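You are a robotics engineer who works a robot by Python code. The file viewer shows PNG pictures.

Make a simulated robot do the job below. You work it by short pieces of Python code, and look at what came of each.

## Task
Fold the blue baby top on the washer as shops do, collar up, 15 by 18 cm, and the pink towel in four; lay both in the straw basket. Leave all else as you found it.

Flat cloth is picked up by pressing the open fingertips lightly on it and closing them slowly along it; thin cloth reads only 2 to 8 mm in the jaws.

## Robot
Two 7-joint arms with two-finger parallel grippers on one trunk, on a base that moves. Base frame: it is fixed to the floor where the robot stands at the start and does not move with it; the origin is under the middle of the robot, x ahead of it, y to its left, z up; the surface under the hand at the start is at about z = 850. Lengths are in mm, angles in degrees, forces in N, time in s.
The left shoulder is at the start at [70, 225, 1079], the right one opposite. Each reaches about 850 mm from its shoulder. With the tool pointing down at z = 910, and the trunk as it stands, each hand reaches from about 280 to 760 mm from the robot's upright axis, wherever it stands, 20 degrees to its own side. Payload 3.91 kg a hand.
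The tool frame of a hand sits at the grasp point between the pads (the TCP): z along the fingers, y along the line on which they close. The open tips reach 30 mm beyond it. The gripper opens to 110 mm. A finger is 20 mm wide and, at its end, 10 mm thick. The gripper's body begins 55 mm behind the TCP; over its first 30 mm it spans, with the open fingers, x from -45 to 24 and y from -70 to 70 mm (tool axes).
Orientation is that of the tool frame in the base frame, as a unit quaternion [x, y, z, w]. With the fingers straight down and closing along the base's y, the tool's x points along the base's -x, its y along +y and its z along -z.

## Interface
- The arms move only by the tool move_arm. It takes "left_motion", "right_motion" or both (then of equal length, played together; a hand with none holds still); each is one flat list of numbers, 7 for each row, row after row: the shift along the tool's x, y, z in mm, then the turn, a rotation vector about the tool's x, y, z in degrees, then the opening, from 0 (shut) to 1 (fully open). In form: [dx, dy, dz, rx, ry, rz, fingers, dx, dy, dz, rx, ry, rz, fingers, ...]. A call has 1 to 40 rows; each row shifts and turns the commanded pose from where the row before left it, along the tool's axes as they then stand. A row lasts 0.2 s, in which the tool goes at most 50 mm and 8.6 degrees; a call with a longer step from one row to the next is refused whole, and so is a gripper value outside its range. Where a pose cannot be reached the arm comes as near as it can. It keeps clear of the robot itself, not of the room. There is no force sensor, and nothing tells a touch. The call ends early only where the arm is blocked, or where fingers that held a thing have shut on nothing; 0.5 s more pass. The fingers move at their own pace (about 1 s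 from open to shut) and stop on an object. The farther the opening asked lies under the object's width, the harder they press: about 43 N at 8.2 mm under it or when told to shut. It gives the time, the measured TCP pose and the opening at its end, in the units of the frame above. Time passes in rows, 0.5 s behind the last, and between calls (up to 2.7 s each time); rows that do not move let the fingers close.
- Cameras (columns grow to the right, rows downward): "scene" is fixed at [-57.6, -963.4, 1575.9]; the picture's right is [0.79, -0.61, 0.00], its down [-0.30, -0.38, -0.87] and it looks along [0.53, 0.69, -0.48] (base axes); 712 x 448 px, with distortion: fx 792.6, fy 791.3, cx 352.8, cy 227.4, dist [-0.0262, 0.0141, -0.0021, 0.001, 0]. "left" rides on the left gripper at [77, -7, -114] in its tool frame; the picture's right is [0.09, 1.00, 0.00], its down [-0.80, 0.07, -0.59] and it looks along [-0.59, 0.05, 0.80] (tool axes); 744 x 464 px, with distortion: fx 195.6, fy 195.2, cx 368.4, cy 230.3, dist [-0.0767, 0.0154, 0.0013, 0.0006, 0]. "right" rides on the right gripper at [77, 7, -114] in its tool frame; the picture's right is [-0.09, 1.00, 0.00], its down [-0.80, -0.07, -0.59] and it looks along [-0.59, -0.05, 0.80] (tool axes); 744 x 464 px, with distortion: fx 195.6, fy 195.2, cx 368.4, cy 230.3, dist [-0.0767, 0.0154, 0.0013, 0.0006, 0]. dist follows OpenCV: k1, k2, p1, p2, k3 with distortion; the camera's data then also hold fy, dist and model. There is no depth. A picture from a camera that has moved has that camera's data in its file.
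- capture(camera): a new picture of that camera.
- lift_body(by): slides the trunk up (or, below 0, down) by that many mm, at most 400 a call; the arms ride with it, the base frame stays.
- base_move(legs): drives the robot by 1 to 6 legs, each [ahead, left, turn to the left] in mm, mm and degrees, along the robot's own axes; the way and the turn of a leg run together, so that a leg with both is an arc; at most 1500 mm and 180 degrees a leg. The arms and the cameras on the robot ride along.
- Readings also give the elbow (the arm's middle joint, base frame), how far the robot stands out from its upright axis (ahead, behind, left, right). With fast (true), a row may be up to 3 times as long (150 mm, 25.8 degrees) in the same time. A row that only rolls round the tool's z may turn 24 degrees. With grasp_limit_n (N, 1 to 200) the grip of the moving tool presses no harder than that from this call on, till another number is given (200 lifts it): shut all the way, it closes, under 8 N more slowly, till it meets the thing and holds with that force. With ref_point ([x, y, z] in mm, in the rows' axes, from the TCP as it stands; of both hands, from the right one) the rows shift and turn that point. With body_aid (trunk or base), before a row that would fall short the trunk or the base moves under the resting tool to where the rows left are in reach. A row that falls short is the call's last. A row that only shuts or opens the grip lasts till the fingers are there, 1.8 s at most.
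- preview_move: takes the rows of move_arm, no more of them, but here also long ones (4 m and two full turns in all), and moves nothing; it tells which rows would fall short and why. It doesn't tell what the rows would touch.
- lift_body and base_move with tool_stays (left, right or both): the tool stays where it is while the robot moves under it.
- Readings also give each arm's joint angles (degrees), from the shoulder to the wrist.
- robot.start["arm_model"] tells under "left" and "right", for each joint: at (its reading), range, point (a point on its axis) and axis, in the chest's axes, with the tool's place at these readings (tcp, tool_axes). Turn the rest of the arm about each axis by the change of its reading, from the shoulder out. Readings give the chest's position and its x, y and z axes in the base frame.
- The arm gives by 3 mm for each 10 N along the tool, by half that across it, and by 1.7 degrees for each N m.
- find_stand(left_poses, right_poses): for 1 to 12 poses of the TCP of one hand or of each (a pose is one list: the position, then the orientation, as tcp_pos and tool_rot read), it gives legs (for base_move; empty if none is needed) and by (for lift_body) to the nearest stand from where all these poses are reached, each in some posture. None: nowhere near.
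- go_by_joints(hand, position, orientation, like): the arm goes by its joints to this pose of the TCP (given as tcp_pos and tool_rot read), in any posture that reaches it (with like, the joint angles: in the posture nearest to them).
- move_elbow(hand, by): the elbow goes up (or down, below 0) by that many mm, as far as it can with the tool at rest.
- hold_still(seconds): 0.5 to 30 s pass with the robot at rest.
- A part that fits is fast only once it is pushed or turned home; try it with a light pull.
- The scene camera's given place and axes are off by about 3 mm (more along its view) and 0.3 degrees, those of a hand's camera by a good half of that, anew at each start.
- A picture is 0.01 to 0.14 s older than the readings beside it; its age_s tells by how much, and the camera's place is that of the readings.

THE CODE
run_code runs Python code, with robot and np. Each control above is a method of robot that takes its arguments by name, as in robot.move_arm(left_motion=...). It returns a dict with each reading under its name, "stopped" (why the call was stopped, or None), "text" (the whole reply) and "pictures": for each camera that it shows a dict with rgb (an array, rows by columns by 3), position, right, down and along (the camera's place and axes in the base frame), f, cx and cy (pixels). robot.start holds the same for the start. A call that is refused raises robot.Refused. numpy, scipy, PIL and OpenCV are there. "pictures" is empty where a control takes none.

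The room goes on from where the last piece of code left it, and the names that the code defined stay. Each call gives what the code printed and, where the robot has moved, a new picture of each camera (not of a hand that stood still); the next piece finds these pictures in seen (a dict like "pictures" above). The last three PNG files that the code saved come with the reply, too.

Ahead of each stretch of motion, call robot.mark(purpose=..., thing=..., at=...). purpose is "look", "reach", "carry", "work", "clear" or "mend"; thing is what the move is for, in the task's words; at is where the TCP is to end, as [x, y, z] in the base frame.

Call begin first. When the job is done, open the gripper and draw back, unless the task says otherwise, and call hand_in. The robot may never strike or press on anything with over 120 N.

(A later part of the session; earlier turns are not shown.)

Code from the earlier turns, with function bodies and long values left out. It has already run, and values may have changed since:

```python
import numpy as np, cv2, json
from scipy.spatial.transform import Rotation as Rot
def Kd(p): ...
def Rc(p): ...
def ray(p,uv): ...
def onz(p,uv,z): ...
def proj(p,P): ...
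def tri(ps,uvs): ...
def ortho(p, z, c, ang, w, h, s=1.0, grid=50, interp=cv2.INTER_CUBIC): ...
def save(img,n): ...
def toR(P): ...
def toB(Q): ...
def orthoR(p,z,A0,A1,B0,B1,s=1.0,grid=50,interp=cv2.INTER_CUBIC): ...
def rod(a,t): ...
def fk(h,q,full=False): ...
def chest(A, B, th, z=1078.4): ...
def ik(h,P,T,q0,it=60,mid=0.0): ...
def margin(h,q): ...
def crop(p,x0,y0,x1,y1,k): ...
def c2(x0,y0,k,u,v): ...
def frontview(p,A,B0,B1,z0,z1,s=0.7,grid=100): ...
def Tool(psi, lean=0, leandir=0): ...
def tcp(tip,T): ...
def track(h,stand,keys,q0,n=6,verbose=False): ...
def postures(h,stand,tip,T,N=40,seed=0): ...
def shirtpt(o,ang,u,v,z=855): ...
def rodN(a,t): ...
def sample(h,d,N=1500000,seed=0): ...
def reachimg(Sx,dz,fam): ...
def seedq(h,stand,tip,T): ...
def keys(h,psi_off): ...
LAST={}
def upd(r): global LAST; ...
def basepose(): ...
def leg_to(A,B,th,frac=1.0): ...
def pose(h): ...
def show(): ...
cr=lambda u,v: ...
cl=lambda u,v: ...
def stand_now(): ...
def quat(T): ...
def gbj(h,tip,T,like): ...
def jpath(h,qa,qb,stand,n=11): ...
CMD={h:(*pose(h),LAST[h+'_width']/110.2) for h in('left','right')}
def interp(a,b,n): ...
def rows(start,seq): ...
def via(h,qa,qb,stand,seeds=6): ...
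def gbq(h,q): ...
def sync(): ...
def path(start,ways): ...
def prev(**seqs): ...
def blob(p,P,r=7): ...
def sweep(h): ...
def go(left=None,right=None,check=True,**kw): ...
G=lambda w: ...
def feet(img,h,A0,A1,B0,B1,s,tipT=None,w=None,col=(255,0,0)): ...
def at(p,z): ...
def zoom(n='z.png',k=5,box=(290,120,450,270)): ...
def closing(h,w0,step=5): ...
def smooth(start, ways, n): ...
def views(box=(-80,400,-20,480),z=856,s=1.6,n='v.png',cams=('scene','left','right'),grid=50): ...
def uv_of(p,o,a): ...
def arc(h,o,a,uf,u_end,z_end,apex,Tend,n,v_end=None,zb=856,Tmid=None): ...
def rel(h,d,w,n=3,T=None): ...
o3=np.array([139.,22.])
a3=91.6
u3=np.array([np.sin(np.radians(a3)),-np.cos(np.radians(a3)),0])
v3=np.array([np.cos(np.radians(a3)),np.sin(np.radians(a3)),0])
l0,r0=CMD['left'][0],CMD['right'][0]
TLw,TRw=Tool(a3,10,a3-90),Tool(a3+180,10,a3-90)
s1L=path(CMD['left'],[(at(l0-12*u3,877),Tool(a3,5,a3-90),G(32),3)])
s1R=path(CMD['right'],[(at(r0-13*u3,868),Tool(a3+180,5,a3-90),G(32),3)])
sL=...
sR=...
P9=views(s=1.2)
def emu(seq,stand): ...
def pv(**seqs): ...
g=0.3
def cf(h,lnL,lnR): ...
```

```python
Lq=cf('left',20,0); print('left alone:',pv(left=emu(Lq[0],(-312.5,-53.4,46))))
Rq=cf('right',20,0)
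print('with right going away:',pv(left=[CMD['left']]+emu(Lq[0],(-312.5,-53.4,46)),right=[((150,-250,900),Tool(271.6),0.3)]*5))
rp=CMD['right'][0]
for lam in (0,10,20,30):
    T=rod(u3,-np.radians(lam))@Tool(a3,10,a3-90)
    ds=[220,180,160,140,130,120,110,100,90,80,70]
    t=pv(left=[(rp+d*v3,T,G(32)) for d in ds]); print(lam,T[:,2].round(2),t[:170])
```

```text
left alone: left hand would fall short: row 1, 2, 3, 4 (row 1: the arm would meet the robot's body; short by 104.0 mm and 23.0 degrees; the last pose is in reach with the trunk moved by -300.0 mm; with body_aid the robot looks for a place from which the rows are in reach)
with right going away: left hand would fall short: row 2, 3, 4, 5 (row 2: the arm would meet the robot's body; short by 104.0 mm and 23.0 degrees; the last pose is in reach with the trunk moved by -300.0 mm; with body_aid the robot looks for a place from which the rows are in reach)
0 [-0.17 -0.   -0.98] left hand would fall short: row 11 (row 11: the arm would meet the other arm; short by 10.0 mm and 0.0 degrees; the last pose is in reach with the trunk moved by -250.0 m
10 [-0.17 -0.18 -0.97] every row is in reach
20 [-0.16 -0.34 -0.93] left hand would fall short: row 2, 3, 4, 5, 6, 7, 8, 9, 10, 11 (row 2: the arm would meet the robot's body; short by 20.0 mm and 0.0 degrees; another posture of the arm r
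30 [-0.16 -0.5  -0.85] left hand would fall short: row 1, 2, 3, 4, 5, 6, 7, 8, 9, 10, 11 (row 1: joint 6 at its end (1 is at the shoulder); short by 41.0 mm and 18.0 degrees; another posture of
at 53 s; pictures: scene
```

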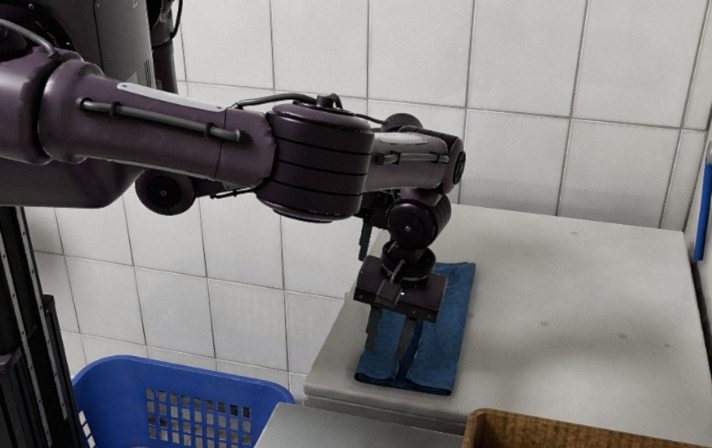

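```python
Q2={'left':np.array([72,0,-97,50,-72,-9,0.]),'right':np.array([72,0,-97,50,-72,-9,60.])}
def seed2(h,stand,tip,T,Q=Q2):
    c,Rz=chest(*stand); best=None
    for q7 in (-120,0,120):
        q0=Q[h].copy(); q0[6]=q7
        q,ep,er=ik(h,Rz.T@(tcp(tip,T)-c),Rz.T@T,q0,it=60,mid=0.15)
        sc=ep+3*er+0.001*abs(q[6])
        if best is None or sc<best[0]: best=(sc,q)
    return best[1]
def rep(h,stand,seq,q=None):
    K=[(np.array(w[0],float),w[1]) for w in seq]
    q=seed2(h,stand,*K[0]) if q is None else q
    o=track(h,stand,K,q,n=3)
    for x in o: print('   ',h[0],x[0].astype(int),x[1],x[2],x[4])
    return o[-1][0]
for z in (1343,):
  for th in (50,):
    print(z,th)
    for h in('left','right'):
        f,s=cf(h,15,3); q=rep(h,(-312.5,-53.4,th,z),f); print(); rep(h,(-315,-120,30,z),s,q); print()
```

```text
1343 50
    l [ 64   7 -80  58 -65 -23  82] 0.0 0.0 [-281.  362. 1216.]
    l [ 61   5 -80  51 -60 -24  75] 0.0 0.0 [-278.  350. 1200.]
    l [ 69   6 -84  69 -69 -23  96] 0.0 0.0 [-272.  368. 1239.]
    l [ 84   0 -96  80 -70 -13 120] 0.0 0.0 [-237.  360. 1308.]

    l [ 85  35 -97  98 -68 -14 122] 0.0 0.0 [-228.  373. 1318.]
    l [ 76  26 -95  96 -67 -23 127] 0.0 0.0 [-194.  343. 1273.]
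    l [ 62  17 -89  88 -67 -35 123] 0.0 0.0 [-180.  298. 1207.]
    l [ 56   9 -84  84 -71 -43 125] 0.0 0.0 [-169.  258. 1176.]

    r [  78   -1 -110   25  -70    9  -11] 0.0 0.0 [  69.   94. 1273.]
    r [  76   -9 -142   20  -53   35    7] 0.1 0.0 [  38.  107. 1256.]
    r [  85   18 -107   58  -72    2    0] 0.0 0.0 [ 145.   28. 1311.]
    r [  97   35 -113   87  -72    4   10] 0.0 0.0 [ 187.  -53. 1366.]

    r [  91  -21 -132   29  -67   34   -5] 0.0 0.0 [  32.  -37. 1338.]
    r [  86    0 -110   53  -71    6   -7] 0.0 0.0 [ 105. -116. 1316.]
    r [  78   13 -106   64  -68   -5   -9] 0.0 0.0 [ 130. -177. 1279.]
    r [  77   24 -104   76  -68  -10   -9] 0.0 0.0 [ 144. -234. 1276.]
at 53 s; pictures: none, as the robot has not moved
```

```python
def swivel(h,stand,tip,T,q,step=12,n=22):
    c,Rz=chest(*stand); P=Rz.T@(tcp(tip,T)-c); TT=Rz.T@T; out=[]; q=np.array(q,float); last=None
    for i in range(n):
        p,t,pts,axs=fk(h,q,True); J=np.vstack([np.cross(axs,p-pts).T/200,axs.T]); nv=np.linalg.svd(J)[2][-1]
        if last is None: nv*=-np.sign(nv[2])
        else: nv*=np.sign(nv@last)
        last=nv; q,ep,er=ik(h,P,TT,q+step*nv,it=15); out.append(np.r_[q,ep,(Rz@fk(h,q,True)[2][3]+c)])
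    return np.array(out).round(0)
TLc,TRc=Tool(181.6,18,181.6),Tool(1.6,6,181.6)
sn=stand_now(); q=track('left',sn,[(CMD['left'][0],CMD['left'][1]),(np.array([70,345,890.]),TLc)],LAST['left_joint angles'])[-1][0]
print(swivel('left',sn,(70,345,890),TLc,q))
def cf2(h):
    A=80 if h=='left' else 182; T=TLc if h=='left' else TRc
    return [((A,350,890),T,g),((A,354,852),T,g),((A+2,300,930),T,g),((A+4,220,985),T,g)],[((A+4,220,985),T,g),((A+6,150,935),T,g),((A+8,85,880),T,g),((A+9,30,875),T,g)]
for h in('left','right'):
    f,s=cf2(h); q=rep(h,(-312.5,-53.4,53,1343),f); print(); rep(h,(-315,-120,37,1343),s,q); print()
f,s=cf2('right'); print(pv(right=emu([((170,130,900),Tool(340),g)]+f,(-312.5,-53.4,53))+emu(s,(-315,-120,37))))
```

```text
[[   0.  -10.   15.  107.   50.  -87.  -77.    0. -262.  137. 1048.]
 [   2.  -10.   14.  105.   59.  -87.  -84.    0. -254.  141. 1048.]
 [   4.  -10.   13.  104.   68.  -87.  -92.    0. -246.  144. 1049.]
 [   5.   -9.   13.  102.   76.  -87. -100.    0. -236.  147. 1050.]
 [   8.  -10.   14.  101.   84.  -86. -109.    0. -225.  149. 1052.]
 [   8.  -10.   14.  101.   84.  -86. -109.    0. -225.  149. 1052.]
 [   8.  -10.   14.  101.   84.  -86. -109.    0. -225.  149. 1052.]
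 [   8.  -10.   14.  101.   84.  -86. -109.    0. -225.  149. 1052.]
 [   8.  -10.   14.  101.   84.  -86. -109.    0. -225.  149. 1052.]
 [   8.  -10.   14.  101.   84.  -86. -109.    0. -225.  149. 1052.]
 [   8.  -10.   14.  101.   84.  -86. -109.    0. -225.  149. 1052.]
 [   8.  -10.   14.  101.   84.  -86. -109.    0. -225.  149. 1052.]
 [   8.  -10.   14.  101.   84.  -86. -109.    0. -225.  149. 1052.]
 [   8.  -10.   14.  101.   84.  -86. -109.    0. -225.  149. 1052.]
 [   8.  -10.   14.  101.   84.  -86. -109.    0. -225.  149. 1052.]
 [   8.  -10.   14.  101.   84.  -86. -109.    0. -225.  149. 1052.]
 [   8.  -10.   14.  101.   84.  -86. -109.    0. -225.  149. 1052.]
 [   8.  -10.   14.  101.   84.  -86. -109.    0. -225.  149. 1052.]
 [   8.  -10.   14.  101.   84.  -86. -109.    0. -225.  149. 1052.]
 [   8.  -10.   14.  101.   84.  -86. -109.    0. -225.  149. 1052.]
 [   8.  -10.   14.  101.   84.  -86. -109.    0. -225.  149. 1052.]
 [   8.  -10.   14.  101.   84.  -86. -109.    0. -225.  149. 1052.]]
    l [ 61   5 -77  58 -62 -26  77] 0.0 0.0 [-298.  353. 1204.]
    l [ 58   3 -77  51 -57 -26  70] 0.0 0.0 [-295.  340. 1188.]
    l [ 65   5 -79  68 -68 -28  90] 0.0 0.0 [-292.  357. 1218.]
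    l [ 80  -1 -93  80 -69 -18 115] 0.0 0.0 [-256.  357. 1289.]

    l [ 82  27 -94  94 -67 -16 117] 0.0 0.0 [-252.  361. 1303.]
    l [ 73  19 -93  92 -66 -26 120] 0.0 0.0 [-224.  331. 1258.]
    l [ 58  11 -86  84 -65 -40 114] 0.0 0.0 [-217.  283. 1187.]
    l [ 47   4 -77  81 -68 -52 110] 0.0 0.0 [-217.  235. 1144.]

    r [  77    9 -102   38  -71   -3   -8] 0.0 0.0 [ 102.   83. 1273.]
    r [ 71   2 -96  22 -68  -7 -18] 0.0 0.0 [  68.   98. 1244.]
    r [  83   24 -103   64  -73   -5    3] 0.0 0.0 [ 158.   26. 1306.]
    r [  97   40 -113   91  -73   -1   12] 0.0 0.0 [ 194.  -50. 1366.]

    r [  92   -3 -113   47  -73   11   -3] 0.0 0.0 [  93.  -53. 1346.]
    r [  87   13 -110   67  -70    0    1] 0.0 0.0 [ 139. -120. 1324.]
    r [  78   25 -106   76  -67  -11   -3] 0.0 0.0 [ 157. -180. 1283.]
    r [  76   35 -103   86  -67  -16   -5] 0.0 0.0 [ 165. -236. 1276.]

every row is in reach
at 53 s; pictures: scene
```

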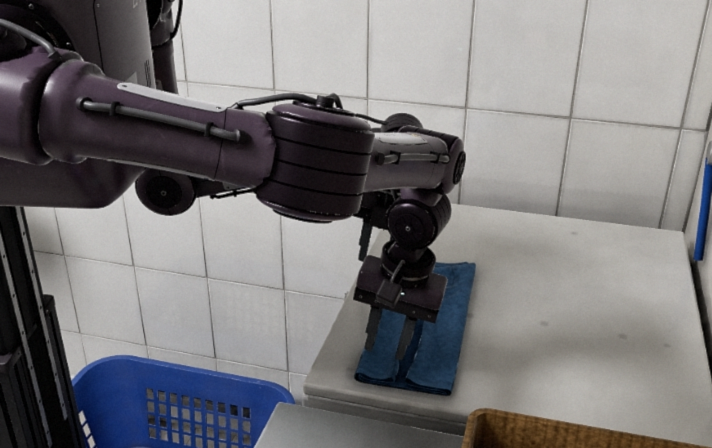

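```python
def swivel(h,stand,tip,T,q,step=15,n=16):
    c,Rz=chest(*stand); P=Rz.T@(tcp(tip,T)-c); TT=Rz.T@T; out=[]; q=np.array(q,float); last=None
    for i in range(n):
        p,t,pts,axs=fk(h,q,True); J=np.vstack([np.cross(axs,p-pts).T/200,axs.T]); nv=np.linalg.svd(J)[2][-1]
        if last is None: nv*=-np.sign(nv[4])
        else: nv*=np.sign(nv@last)
        last=nv; q,ep,er=ik(h,P,TT,q+step*nv,it=15); out.append(np.r_[q,ep,(Rz@fk(h,q,True)[2][3]+c)])
    return np.array(out).round(0)
q=track('left',sn,[(CMD['left'][0],CMD['left'][1]),(np.array([70,345,890.]),TLc)],LAST['left_joint angles'])[-1][0]
print(q);print(swivel('left',sn,(70,345,890),TLc,q))
```

```text
[ -1. -11.  16. 108.  41. -87. -69.]
[[  -2.  -12.   18.  109.   30.  -87.  -60.    0. -274.  130. 1048.]
 [  -3.  -12.   20.  109.   18.  -87.  -50.    0. -278.  126. 1048.]
 [  -3.  -13.   22.  110.    6.  -87.  -41.    0. -279.  124. 1049.]
 [  -3.  -13.   25.  110.   -5.  -87.  -32.    0. -279.  123. 1049.]
 [  -3.  -13.   28.  109.  -17.  -87.  -23.    0. -276.  124. 1049.]
 [  -2.  -13.   30.  109.  -28.  -87.  -14.    0. -272.  126. 1049.]
 [  -0.  -13.   33.  108.  -40.  -87.   -5.    0. -267.  131. 1048.]
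 [   1.  -12.   35.  106.  -51.  -87.    5.    0. -260.  137. 1048.]
 [   3.  -11.   37.  105.  -62.  -87.   14.    0. -253.  144. 1048.]
 [   5.   -9.   38.  103.  -73.  -87.   24.    0. -246.  154. 1048.]
 [   6.   -7.   38.  101.  -83.  -86.   35.    0. -240.  166. 1048.]
 [   6.   -7.   38.  101.  -84.  -86.   36.    0. -240.  168. 1048.]
 [   6.   -7.   38.  101.  -84.  -86.   36.    0. -240.  168. 1048.]
 [   6.   -7.   38.  101.  -84.  -86.   36.    0. -240.  168. 1048.]
 [   6.   -7.   38.  101.  -84.  -86.   36.    0. -240.  168. 1048.]
 [   6.   -7.   38.  101.  -84.  -86.   36.    0. -240.  168. 1048.]]
at 53 s; pictures: none, as the robot has not moved
```

```python
for tip,T in (((90,345,890),Tool(181.6,35,181.6)),((90,345,890),Tool(181.6,45,181.6)),((80,350,890),Tool(181.6,40,165))):
    q=track('left',sn,[(CMD['left'][0],CMD['left'][1]),(np.array(tip,float),T)],LAST['left_joint angles'])[-1][0]
    print(q);print(swivel('left',sn,tip,T,q,20,12)); print(pv(left=[(np.array(tip,float),T,g)]))
```

```text
[  21.  -23.   39.  102.   84.  -85. -135.]
[[  24.  -23.   42.  100.   84.  -85. -149.   26. -143.  105. 1094.]
 [  14.  -23.   31.  105.   70.  -87. -119.   21. -189.   93. 1076.]
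 [  19.  -23.   38.  102.   81.  -86. -131.   18. -165.  100. 1084.]
 [  21.  -23.   39.  102.   84.  -85. -135.   18. -159.  101. 1086.]
 [  25.  -23.   43.   99.   84.  -84. -150.   28. -140.  106. 1096.]
 [  15.  -23.   32.  104.   71.  -87. -121.   22. -185.   94. 1077.]
 [  18.  -23.   37.  103.   77.  -87. -127.   18. -171.   98. 1081.]
 [  19.  -23.   38.  103.   78.  -87. -130.   18. -167.   99. 1083.]
 [  20.  -23.   38.  102.   78.  -87. -134.   20. -164.  100. 1084.]
 [  20.  -23.   38.  102.   78.  -87. -136.   22. -162.  100. 1085.]
 [  20.  -23.   39.  102.   77.  -87. -138.   23. -160.  101. 1086.]
 [  21.  -23.   39.  101.   77.  -87. -139.   24. -159.  101. 1086.]]
left hand would fall short: row 1 (row 1: the arm would meet the robot's body; short by 30.0 mm and 37.0 degrees; another posture of the arm reaches the last pose; with body_aid the robot looks for a place from which the rows are in reach)
[  48.  -23.   85.   94.   84.  -85. -172.]
[[  48.  -23.   85.   94.   84.  -85. -172.   30.  -65.  127. 1155.]
 [  48.  -23.   85.   94.   84.  -85. -172.   30.  -65.  127. 1155.]
 [  48.  -23.   85.   94.   84.  -85. -172.   30.  -65.  127. 1155.]
 [  48.  -23.   85.   94.   84.  -85. -172.   30.  -65.  127. 1155.]
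 [  48.  -23.   85.   94.   84.  -85. -172.   30.  -65.  127. 1155.]
 [  48.  -23.   85.   94.   84.  -85. -172.   30.  -65.  127. 1155.]
 [  48.  -23.   85.   94.   84.  -85. -172.   30.  -65.  127. 1155.]
 [  48.  -23.   85.   94.   84.  -85. -172.   30.  -65.  127. 1155.]
 [  48.  -23.   85.   94.   84.  -85. -172.   30.  -65.  127. 1155.]
 [  48.  -23.   85.   94.   84.  -85. -172.   30.  -65.  127. 1155.]
 [  48.  -23.   85.   94.   84.  -85. -172.   30.  -65.  127. 1155.]
 [  48.  -23.   85.   94.   84.  -85. -172.   30.  -65.  127. 1155.]]
left hand would fall short: row 1 (row 1: the arm would meet the robot's body; short by 45.0 mm and 56.0 degrees; another posture of the arm reaches the last pose; with body_aid the robot looks for a place from which the rows are in reach)
[  28.  -23.   56.   97.   84.  -94. -147.]
[[  28.  -23.   56.   97.   84.  -94. -147.    6. -132.  110. 1099.]
 [  28.  -23.   56.   97.   84.  -94. -147.    6. -132.  110. 1099.]
 [  28.  -23.   56.   97.   84.  -94. -147.    6. -132.  110. 1099.]
 [  28.  -23.   56.   97.   84.  -94. -147.    6. -132.  110. 1099.]
 [  28.  -23.   56.   97.   84.  -94. -147.    6. -132.  110. 1099.]
 [  28.  -23.   56.   97.   84.  -94. -147.    6. -132.  110. 1099.]
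 [  28.  -23.   56.   97.   84.  -94. -147.    6. -132.  110. 1099.]
 [  28.  -23.   56.   97.   84.  -94. -147.    6. -132.  110. 1099.]
 [  28.  -23.   56.   97.   84.  -94. -147.    6. -132.  110. 1099.]
 [  28.  -23.   56.   97.   84.  -94. -147.    6. -132.  110. 1099.]
 [  28.  -23.   56.   97.   84.  -94. -147.    6. -132.  110. 1099.]
 [  28.  -23.   56.   97.   84.  -94. -147.    6. -132.  110. 1099.]]
left hand would fall short: row 1 (row 1: the arm would meet the robot's body; short by 25.0 mm and 28.0 degrees; another posture of the arm reaches the last pose; with body_aid the robot looks for a place from which the rows are in reach)
at 53 s; pictures: scene
```

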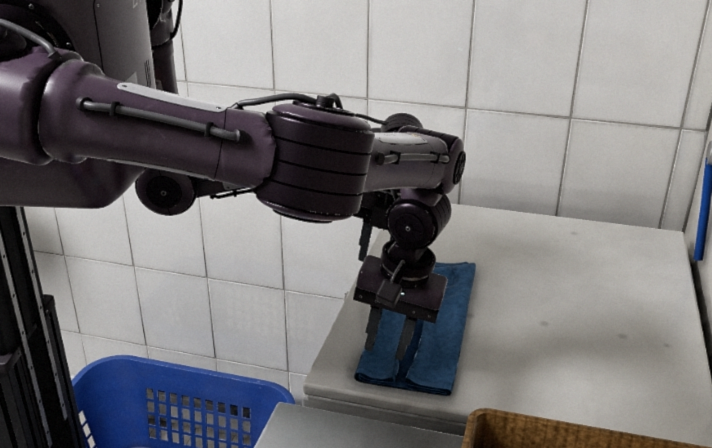

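```python
for tip,T in (((75,345,915),Tool(181.6,25,181.6)),((80,330,930),Tool(181.6,25,181.6)),((80,345,910),Tool(181.6,18,181.6))):
    q=seed2('left',sn,np.array(tip,float),T); c,Rz=chest(*sn); print(q.round(0),ik('left',Rz.T@(tcp(tip,T)-c),Rz.T@T,q)[1:])
    o,d=jpath('left',LAST['left_joint angles'],q,sn,9); print(np.c_[o.round(1),d.round(0)])
    qq=q
    for th in (12,20,30,40,53):
        qq=track('left',(-312.5,-53.4,th,1343),[(np.array(tip,float),T)],qq)[-1]; print('    ',th,qq[:3]); qq=qq[0]
```

```text
[ 39.  76. -66. 113. -43. -27. 100.] (np.float64(7.306215452049616e-08), np.float64(4.991405415757303e-08))
[[  40.3  267.1  927.2   -0.2   -0.    -1.  -272.7  187.9 1043.5    0. ]
 [ 106.4  289.1  963.1    0.1    0.2   -1.  -257.6  238.5 1050.3   64. ]
 [ 159.   292.1  999.1    0.3    0.3   -0.9 -244.9  287.4 1066.1  123. ]
 [ 193.4  282.4 1024.     0.5    0.4   -0.8 -236.2  333.4 1090.1  166. ]
 [ 207.3  270.4 1030.9    0.7    0.3   -0.7 -233.   374.9 1121.1  185. ]
 [ 200.6  266.5 1019.4    0.7    0.2   -0.7 -236.2  410.9 1157.4  175. ]
 [ 173.6  278.1  994.8    0.7    0.1   -0.7 -246.5  440.2 1197.3  138. ]
 [ 127.1  306.   966.     0.6    0.1   -0.8 -264.3  461.9 1238.6   78. ]
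 [  62.3  344.6  942.2    0.4    0.    -0.9 -289.3  475.2 1279.2    0. ]]
     12 (array([ 38.,  76., -65., 113., -44., -27.,  99.]), np.float64(0.0), np.float64(0.0))
     20 (array([ 42.,  62., -63., 106., -51., -29.,  95.]), np.float64(0.0), np.float64(0.0))
     30 (array([ 48.,  47., -66.,  97., -56., -31.,  90.]), np.float64(0.0), np.float64(0.0))
     40 (array([ 54.,  32., -70.,  87., -58., -31.,  85.]), np.float64(0.0), np.float64(0.0))
     53 (array([ 59.,  13., -75.,  72., -58., -29.,  78.]), np.float64(0.0), np.float64(0.0))
[ 41.  75. -66. 115. -47. -28. 104.] (np.float64(1.2971067154633605e-07), np.float64(8.683648238205671e-08))
[[  40.3  267.1  927.2   -0.2   -0.    -1.  -272.7  187.9 1043.5    0. ]
 [ 108.2  288.3  966.8    0.1    0.2   -1.  -256.   238.1 1050.4   57. ]
 [ 162.1  289.5 1006.7    0.4    0.3   -0.9 -241.7  286.6 1066.4  114. ]
 [ 196.9  277.3 1035.3    0.6    0.4   -0.8 -231.7  332.2 1090.5  160. ]
 [ 210.8  262.4 1045.     0.7    0.3   -0.7 -227.3  373.5 1121.5  181. ]
 [ 204.   255.8 1035.1    0.7    0.2   -0.7 -229.7  409.4 1157.7  174. ]
 [ 177.2  265.3 1011.     0.7    0.1   -0.7 -239.6  438.8 1197.2  138. ]
 [ 131.2  291.8  981.9    0.6    0.    -0.8 -257.2  460.8 1237.9   78. ]
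 [  67.3  329.6  957.2    0.4    0.    -0.9 -282.4  474.7 1277.5    0. ]]
     12 (array([ 40.,  74., -64., 115., -48., -28., 103.]), np.float64(0.0), np.float64(0.0))
     20 (array([ 45.,  61., -64., 108., -55., -31.,  99.]), np.float64(0.0), np.float64(0.0))
     30 (array([ 51.,  46., -68.,  99., -59., -32.,  95.]), np.float64(0.0), np.float64(0.0))
     40 (array([ 57.,  31., -72.,  89., -60., -31.,  90.]), np.float64(0.0), np.float64(0.0))
     53 (array([ 61.,  12., -77.,  74., -60., -28.,  83.]), np.float64(0.0), np.float64(0.0))
[ 46.  70. -69. 107. -56. -24. 104.] (np.float64(1.2038190234694524e-07), np.float64(8.253394195118961e-08))
[[  40.3  267.1  927.2   -0.2   -0.    -1.  -272.7  187.9 1043.5    0. ]
 [ 113.4  282.7  964.4    0.1    0.2   -1.  -252.1  235.6 1050.5   70. ]
 [ 171.2  279.  1001.5    0.4    0.3   -0.9 -234.1  281.8 1066.1  135. ]
 [ 208.2  263.6 1026.2    0.6    0.3   -0.8 -220.5  325.5 1089.5  182. ]
 [ 222.7  248.6 1031.2    0.7    0.2   -0.7 -212.9  365.6 1119.4  201. ]
 [ 215.1  245.8 1016.7    0.7    0.1   -0.7 -212.4  400.9 1154.2  190. ]
 [ 186.6  262.4  989.7    0.6    0.1   -0.8 -219.7  430.7 1191.8  149. ]
 [ 138.   298.   960.4    0.5    0.    -0.9 -235.2  454.  1230.1   83. ]
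 [  70.7  344.7  938.5    0.3    0.    -1.  -258.7  470.3 1266.9    0. ]]
     12 (array([ 46.,  70., -68., 107., -56., -24., 104.]), np.float64(0.0), np.float64(0.0))
     20 (array([ 52.,  57., -70., 100., -61., -26., 101.]), np.float64(0.0), np.float64(0.0))
     30 (array([ 59.,  42., -75.,  90., -63., -26.,  97.]), np.float64(0.0), np.float64(0.0))
     40 (array([ 64.,  26., -80.,  79., -64., -24.,  93.]), np.float64(0.0), np.float64(0.0))
     53 (array([ 67.,   6., -84.,  62., -63., -21.,  85.]), np.float64(0.0), np.float64(0.0))
at 53 s; pictures: none, as the robot has not moved
```

```python
robot.mark(purpose='reach',thing='blue baby top, shoulder corners',at=toB([85,353,881]).tolist())
try:
    gbj('left',np.array([75,345,915.]),Tool(181.6,25,181.6),[39,76,-66,113,-43,-27,100]); sync(); show()
    r=upd(robot.base_move(legs=[[0,0,53-basepose()[2]]],tool_stays='both')); sync(); show()
except robot.Refused as e: print('refused',e); show()
```

```text
t 57.6 stopped None base [-312.8  -53.4   11.6] chest z 1343.8
  left tip [ 75.1 345.4 915.6] psi 181.6 z [ 0.42  0.01 -0.91] w 32.0 q [37.1, 77.2, -64.5, 113.9, -42.8, -26.3, 99.5] elbow [-294.  473. 1282.]
  right tip [107.6  43.7 893.3] psi 271.6 z [-0.18 -0.   -0.98] w 32.3 q [81.1, 6.8, -108.7, 75.4, -70.3, 6.2, 79.5] elbow [  94. -217. 1291.]
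t 64.0 stopped None base [-310.4  -54.8   53.5] chest z 1342.8
  left tip [ 74.1 346.3 915. ] psi 181.7 z [ 0.42  0.02 -0.91] w 32.0 q [58.9, 13.8, -74.9, 73.7, -58.4, -29.2, 78.6] elbow [-342.  372. 1195.]
  right tip [108.   45.6 893.7] psi 272.3 z [-0.18 -0.01 -0.98] w 32.3 q [79.4, 70.8, -110.7, 114.9, -62.4, -5.4, 92.1] elbow [ 200. -207. 1315.]
at 64 s; pictures: scene, left
```

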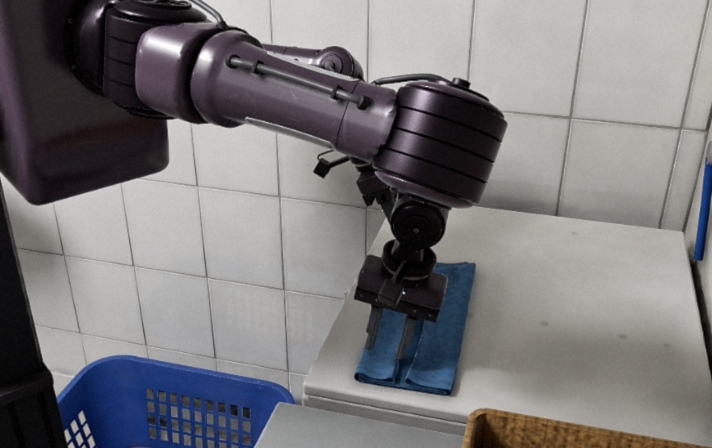

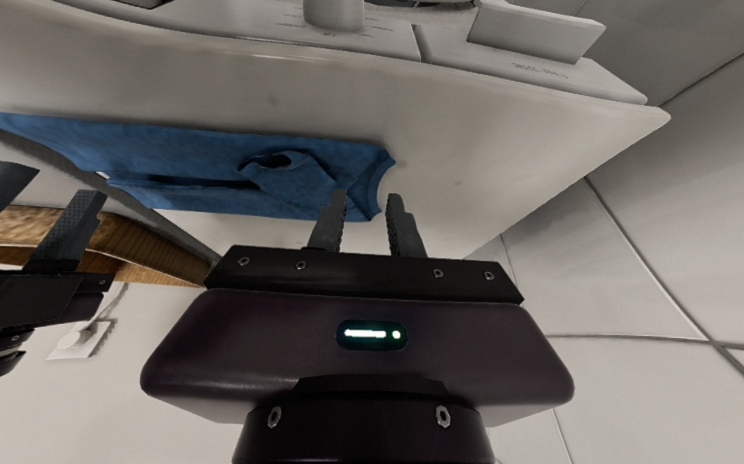

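```python
pL=np.array([79,352,872.]); pR=np.array([181,354.5,872.])
sR=smooth(CMD['right'],[((165,150,905),Tool(315,0,0),G(32)),((186,300,900),Tool(358,6,181.6),G(32)),(pR,TRc,G(32))],16)
sL=smooth(CMD['left'],[(pL,TLc,G(32))],10)
r=go(sL,sR)
def footviews(boxes,z=857,n='f.png',s=4):
    ims=[]
    for h,b in boxes.items():
        p=robot.capture(camera=h)['pictures'][h]; im=orthoR(p,z,*b,s,20)
        for hh in('left','right'): feet(im,hh,*b,s)
        ims.append(im)
    save(np.hstack(ims),n)
footviews({'left':(30,230,260,420),'right':(30,230,260,420)})
```

```text
Traceback (most recent call last):
  File "code42", line 5, in <module>
    r=go(sL,sR)
  File "code21", line 11, in go
    r=upd(robot.move_arm(**args,**kw))
          ~~~~~~~~~~~~~~^^^^^^^^^^^^^
Refused: row 6 steps farther than a row can; nothing moved
at 64 s; pictures: scene
```

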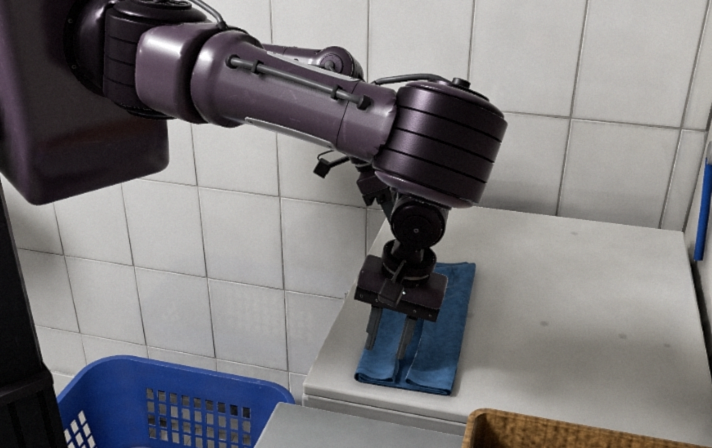

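```python
_smooth=smooth
def fits(start,seq):
    R=np.array(rows(start,seq)).reshape(-1,7); return np.linalg.norm(R[:,:3],axis=1).max()<49 and np.linalg.norm(R[:,3:6],axis=1).max()<8.5
def smooth(start,ways,n):
    while not fits(start,s:=_smooth(start,ways,n)): n+=1
    return s
sR=smooth(CMD['right'],[((165,150,905),Tool(310,0,0),G(32)),((186,300,900),Tool(356,6,181.6),G(32)),(pR,TRc,G(32))],16)
sL=smooth(CMD['left'],[(pL,TLc,G(32))],10); print(len(sR))
r=go(sL,sR)
def footviews(boxes,z=857,n='f.png',s=4):
    ims=[]
    for h,b in boxes.items():
        p=robot.capture(camera=h)['pictures'][h]; im=orthoR(p,z,*b,s,20)
        for hh in('left','right'): feet(im,hh,*b,s)
        ims.append(im)
    save(np.hstack(ims),n)
footviews({'left':(30,230,260,420),'right':(30,230,260,420)})
```

```text
16
left cmd [ 79. 352. 872.] err [-1.2  0.8 -0.1] ang [-0.  -0.3  0.1] w 32.0 q [60, 6, -77, 59, -60, -27, 75]
right cmd [181.  354.5 872. ] err [-0.7  0.5  0.5] ang [ 0.2 -0.2 -0. ] w 32.3 q [82, 8, -120, 44, -62, 10, 5]
at 68 s; pictures: scene, right, left, f.png
```

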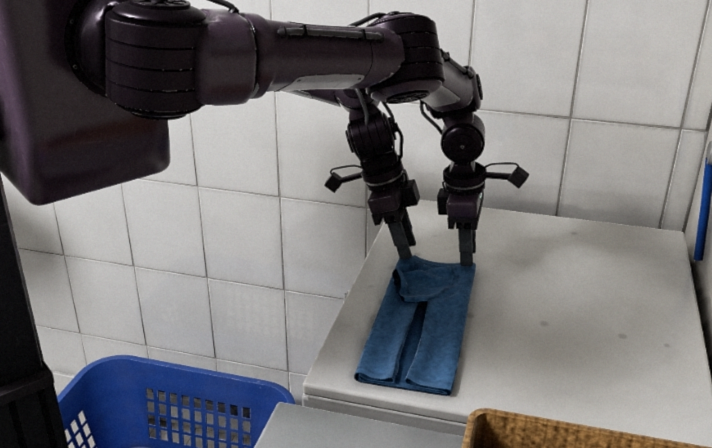

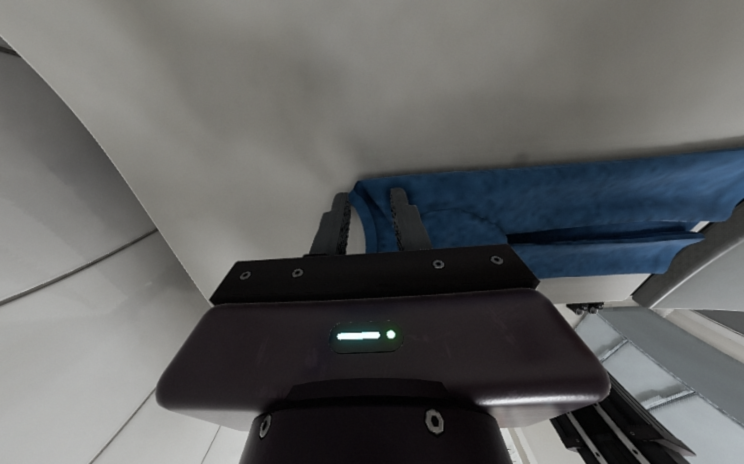

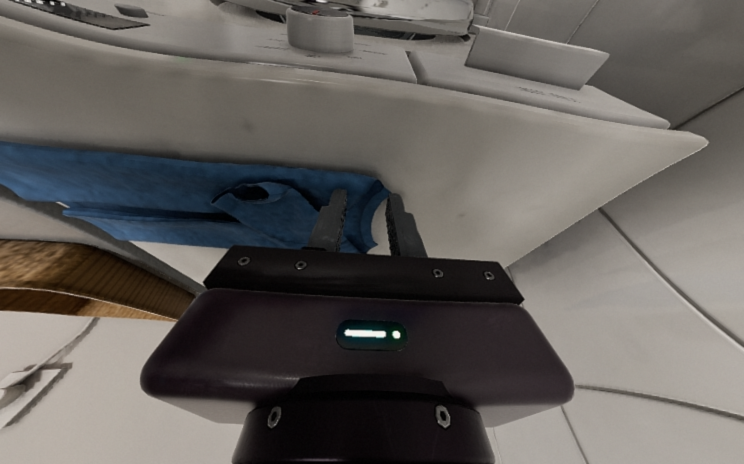

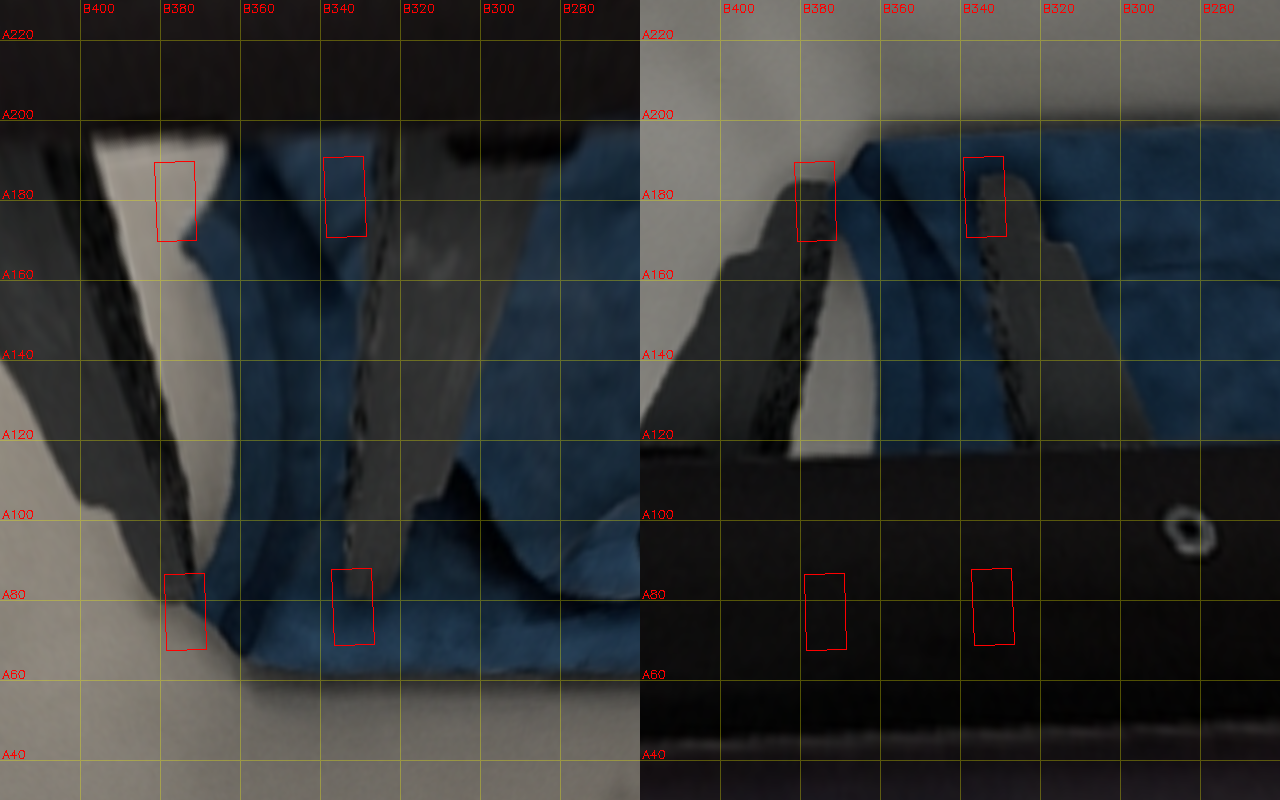

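```python
pL=np.array([80,349.5,853.5]); pR=np.array([181,352.5,851.5])
r=go(path(CMD['left'],[(at(pL,860),TLc,G(32),2),(pL,TLc,G(32),2)]),path(CMD['right'],[(at(pR,859),TRc,G(32),2),(pR,TRc,G(32),2)]))
def press(hs,want=1.6,most=3):
    for i in range(most):
        e={h:pose(h)[0][2]-CMD[h][0][2] for h in hs}
        todo={h:path(CMD[h],[(CMD[h][0]-[0,0,max(1.0,min(2.5,2.4-e[h]))],CMD[h][1],CMD[h][2],1)]) for h in hs if e[h]<want}
        if not todo: return True
        go(**todo)
    return False
print(press(('left','right'),most=2))
zoom()
```

```text
left cmd [ 80.  349.5 853.5] err [-1.4  0.3  2.8] ang [-0.1 -0.4  0.1] w 32.0 q [58, 5, -78, 56, -58, -27, 73]
right cmd [181.  352.5 851.5] err [-0.8  0.4  2.9] ang [ 0.2 -0.3 -0. ] w 32.3 q [80, 6, -121, 41, -60, 10, 4]
True
at 70 s; pictures: scene, right, left, z.png
```

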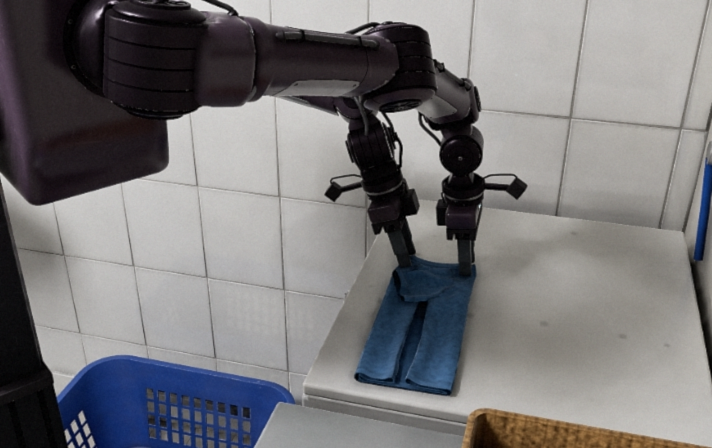

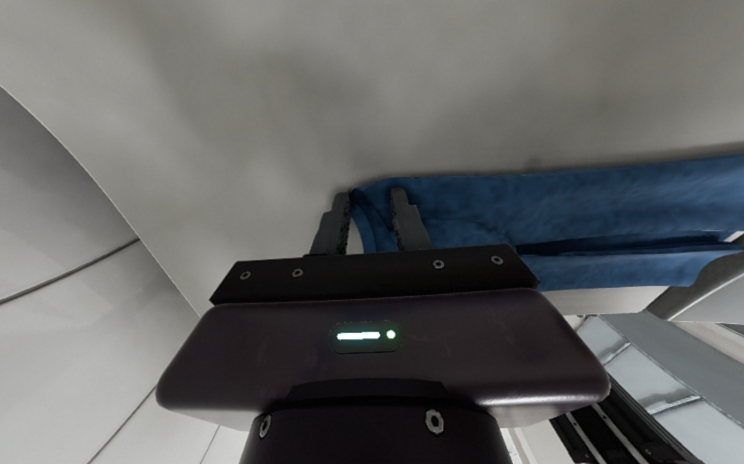

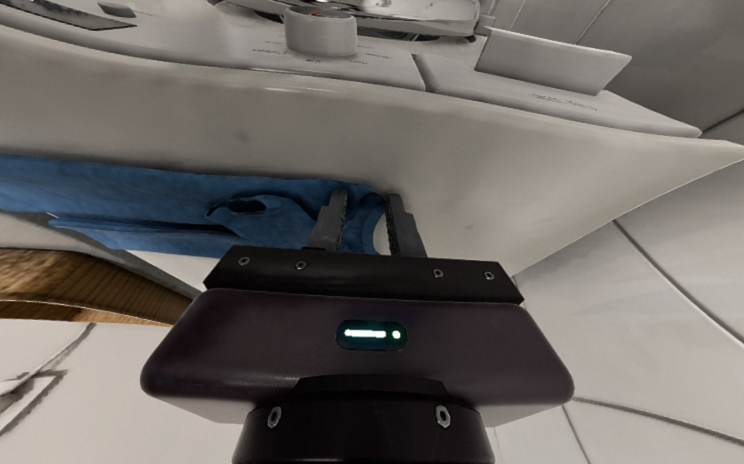

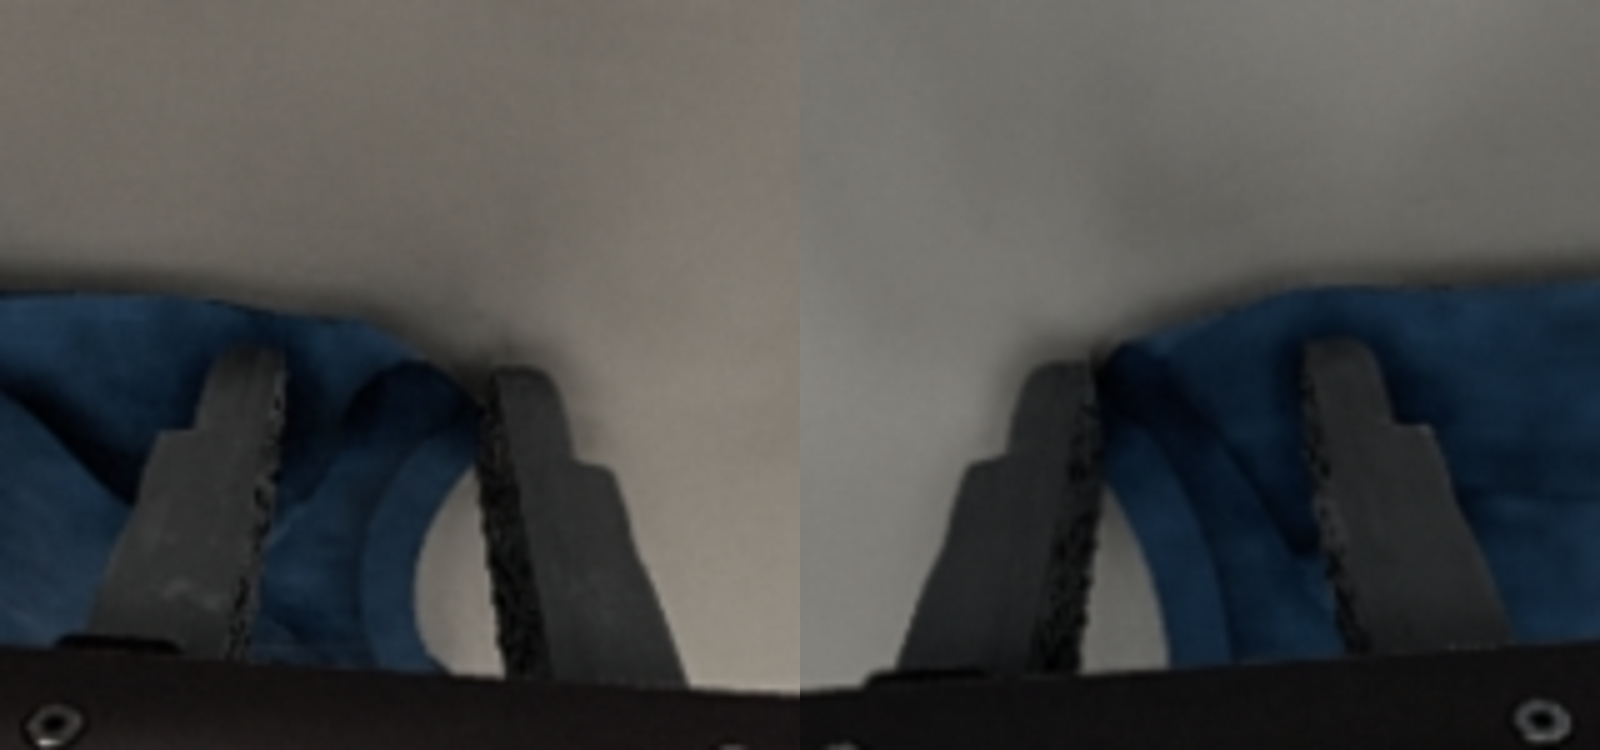

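```python
r=go(closing('left',32),closing('right',32))
zoom()
PS=robot.capture(camera='scene')['pictures']['scene']; save(orthoR(PS,854,0,260,-20,440,3,20),'a.png')
```

```text
left cmd [ 80.  349.5 853.5] err [-0.9 -0.7  2.8] ang [-0.1 -0.1 -0.2] w 6.1 q [59, 4, -78, 55, -58, -26, 73]
right cmd [181.  352.5 851.5] err [-0.6  0.4  2.9] ang [ 0.2 -0.4 -0. ] w 2.0 q [80, 6, -122, 40, -60, 10, 4]
at 81 s; pictures: scene, right, left, z.png, a.png
```

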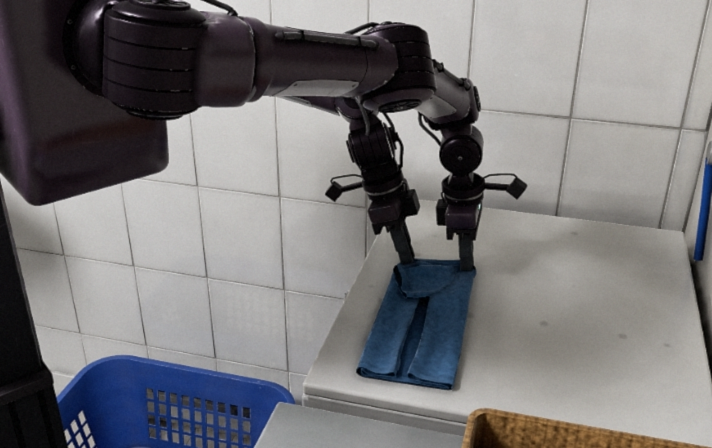

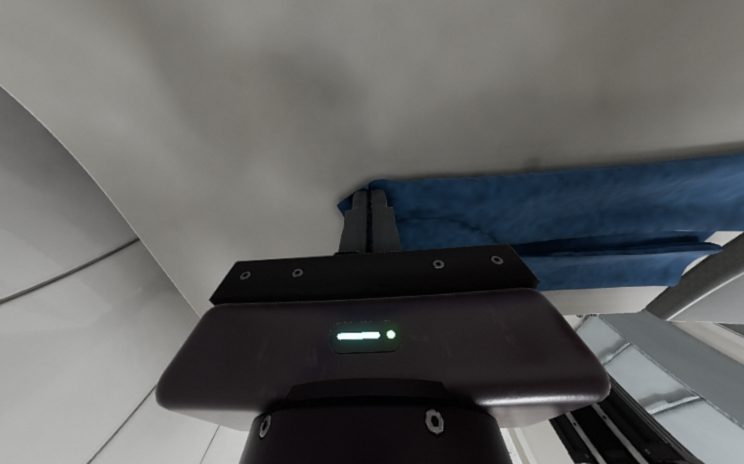

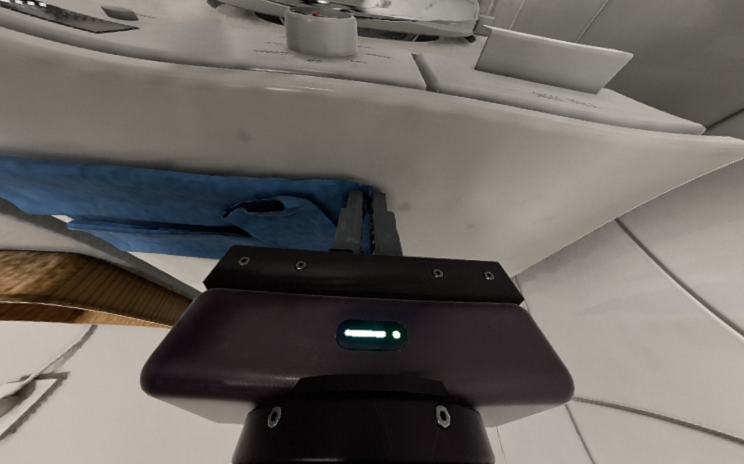

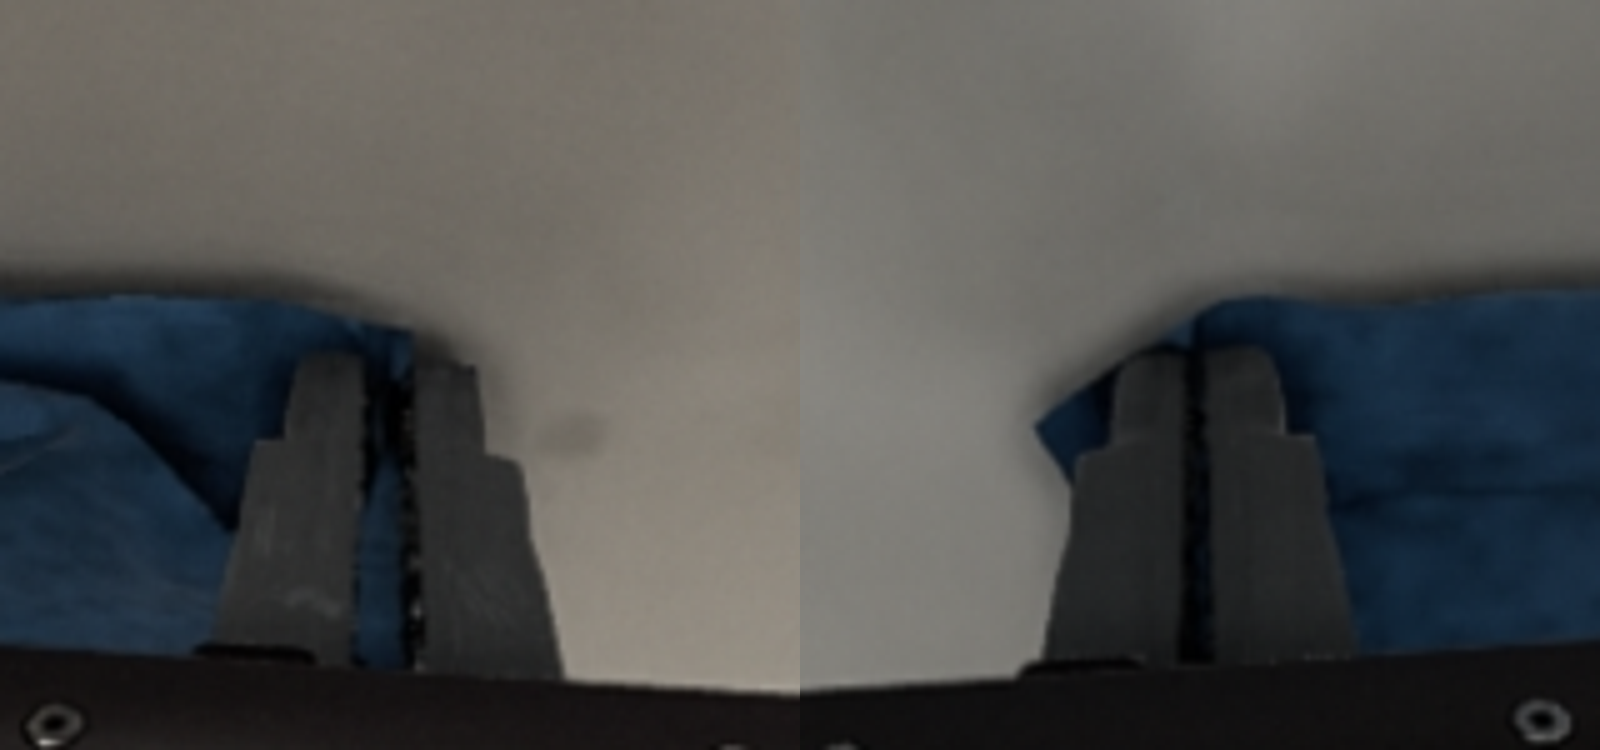

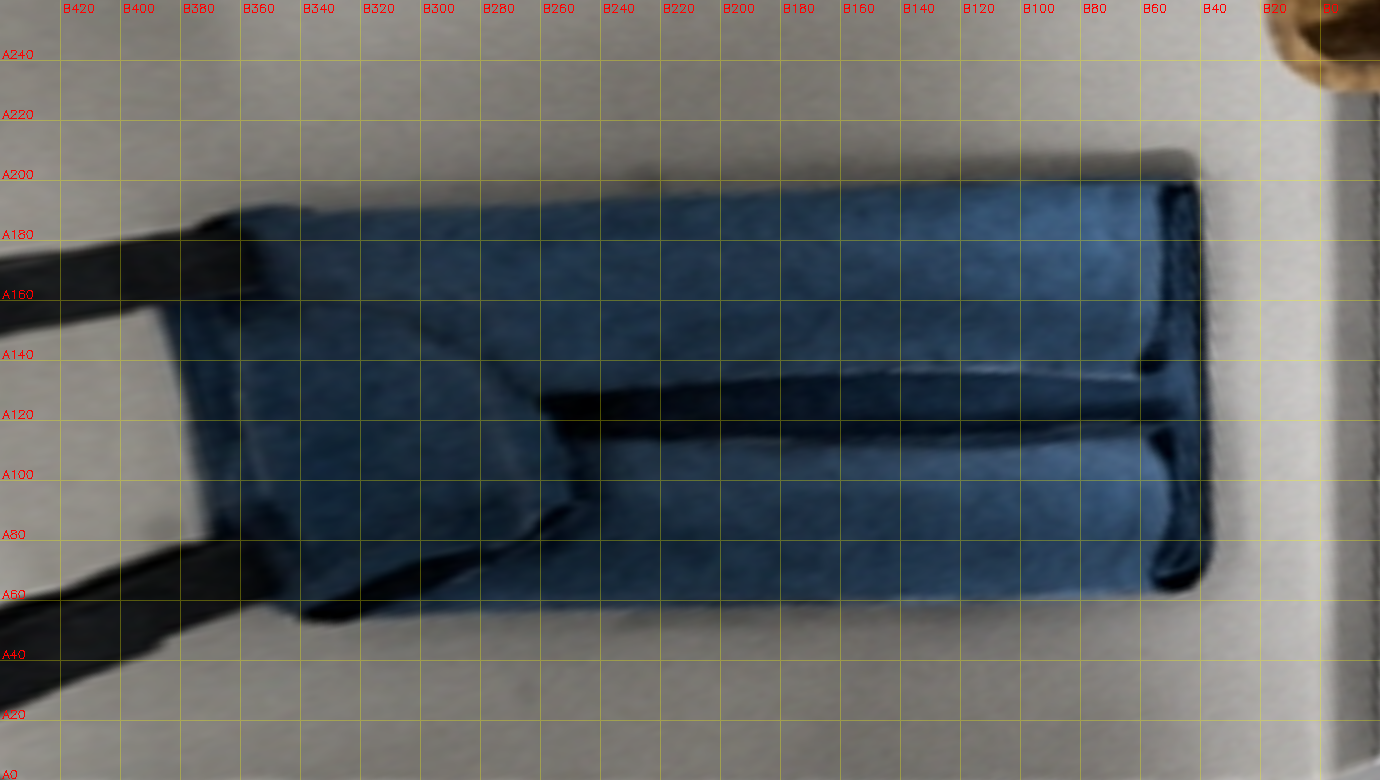

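```python
robot.mark(purpose='work',thing='blue baby top: fold the collar end over onto the hem',at=toB([187,78,907]).tolist())
def both(ways,n,base=None):
    out={}
    for h in('left','right'):
        b=base[h]; out[h]=smooth(CMD[h],[(at(b+np.array([dA,dB,0]),z+(1.5 if h=='left' else 0)),CMD[h][1],0) for dA,dB,z in ways],n)
    return out
GB={'left':pL.copy(),'right':pR.copy()}
s=both([(0,-6,868),(1.2,-55,925),(3,-132,980)],12,GB)
r=go(**s)
zoom(box=(220,60,520,270),k=3)
```

```text
left cmd [ 83.  217.5 981.5] err [-1.3  0.2 -1.1] ang [-0.1  0.  -0.2] w 2.7 q [70, 0, -82, 80, -76, -28, 110]
right cmd [184.  220.5 980. ] err [-0.6 -0.8  0.7] ang [ 0.1 -0.2 -0. ] w 2.0 q [99, 40, -116, 94, -71, -1, 15]
at 85 s; pictures: scene, right, left, z.png
```

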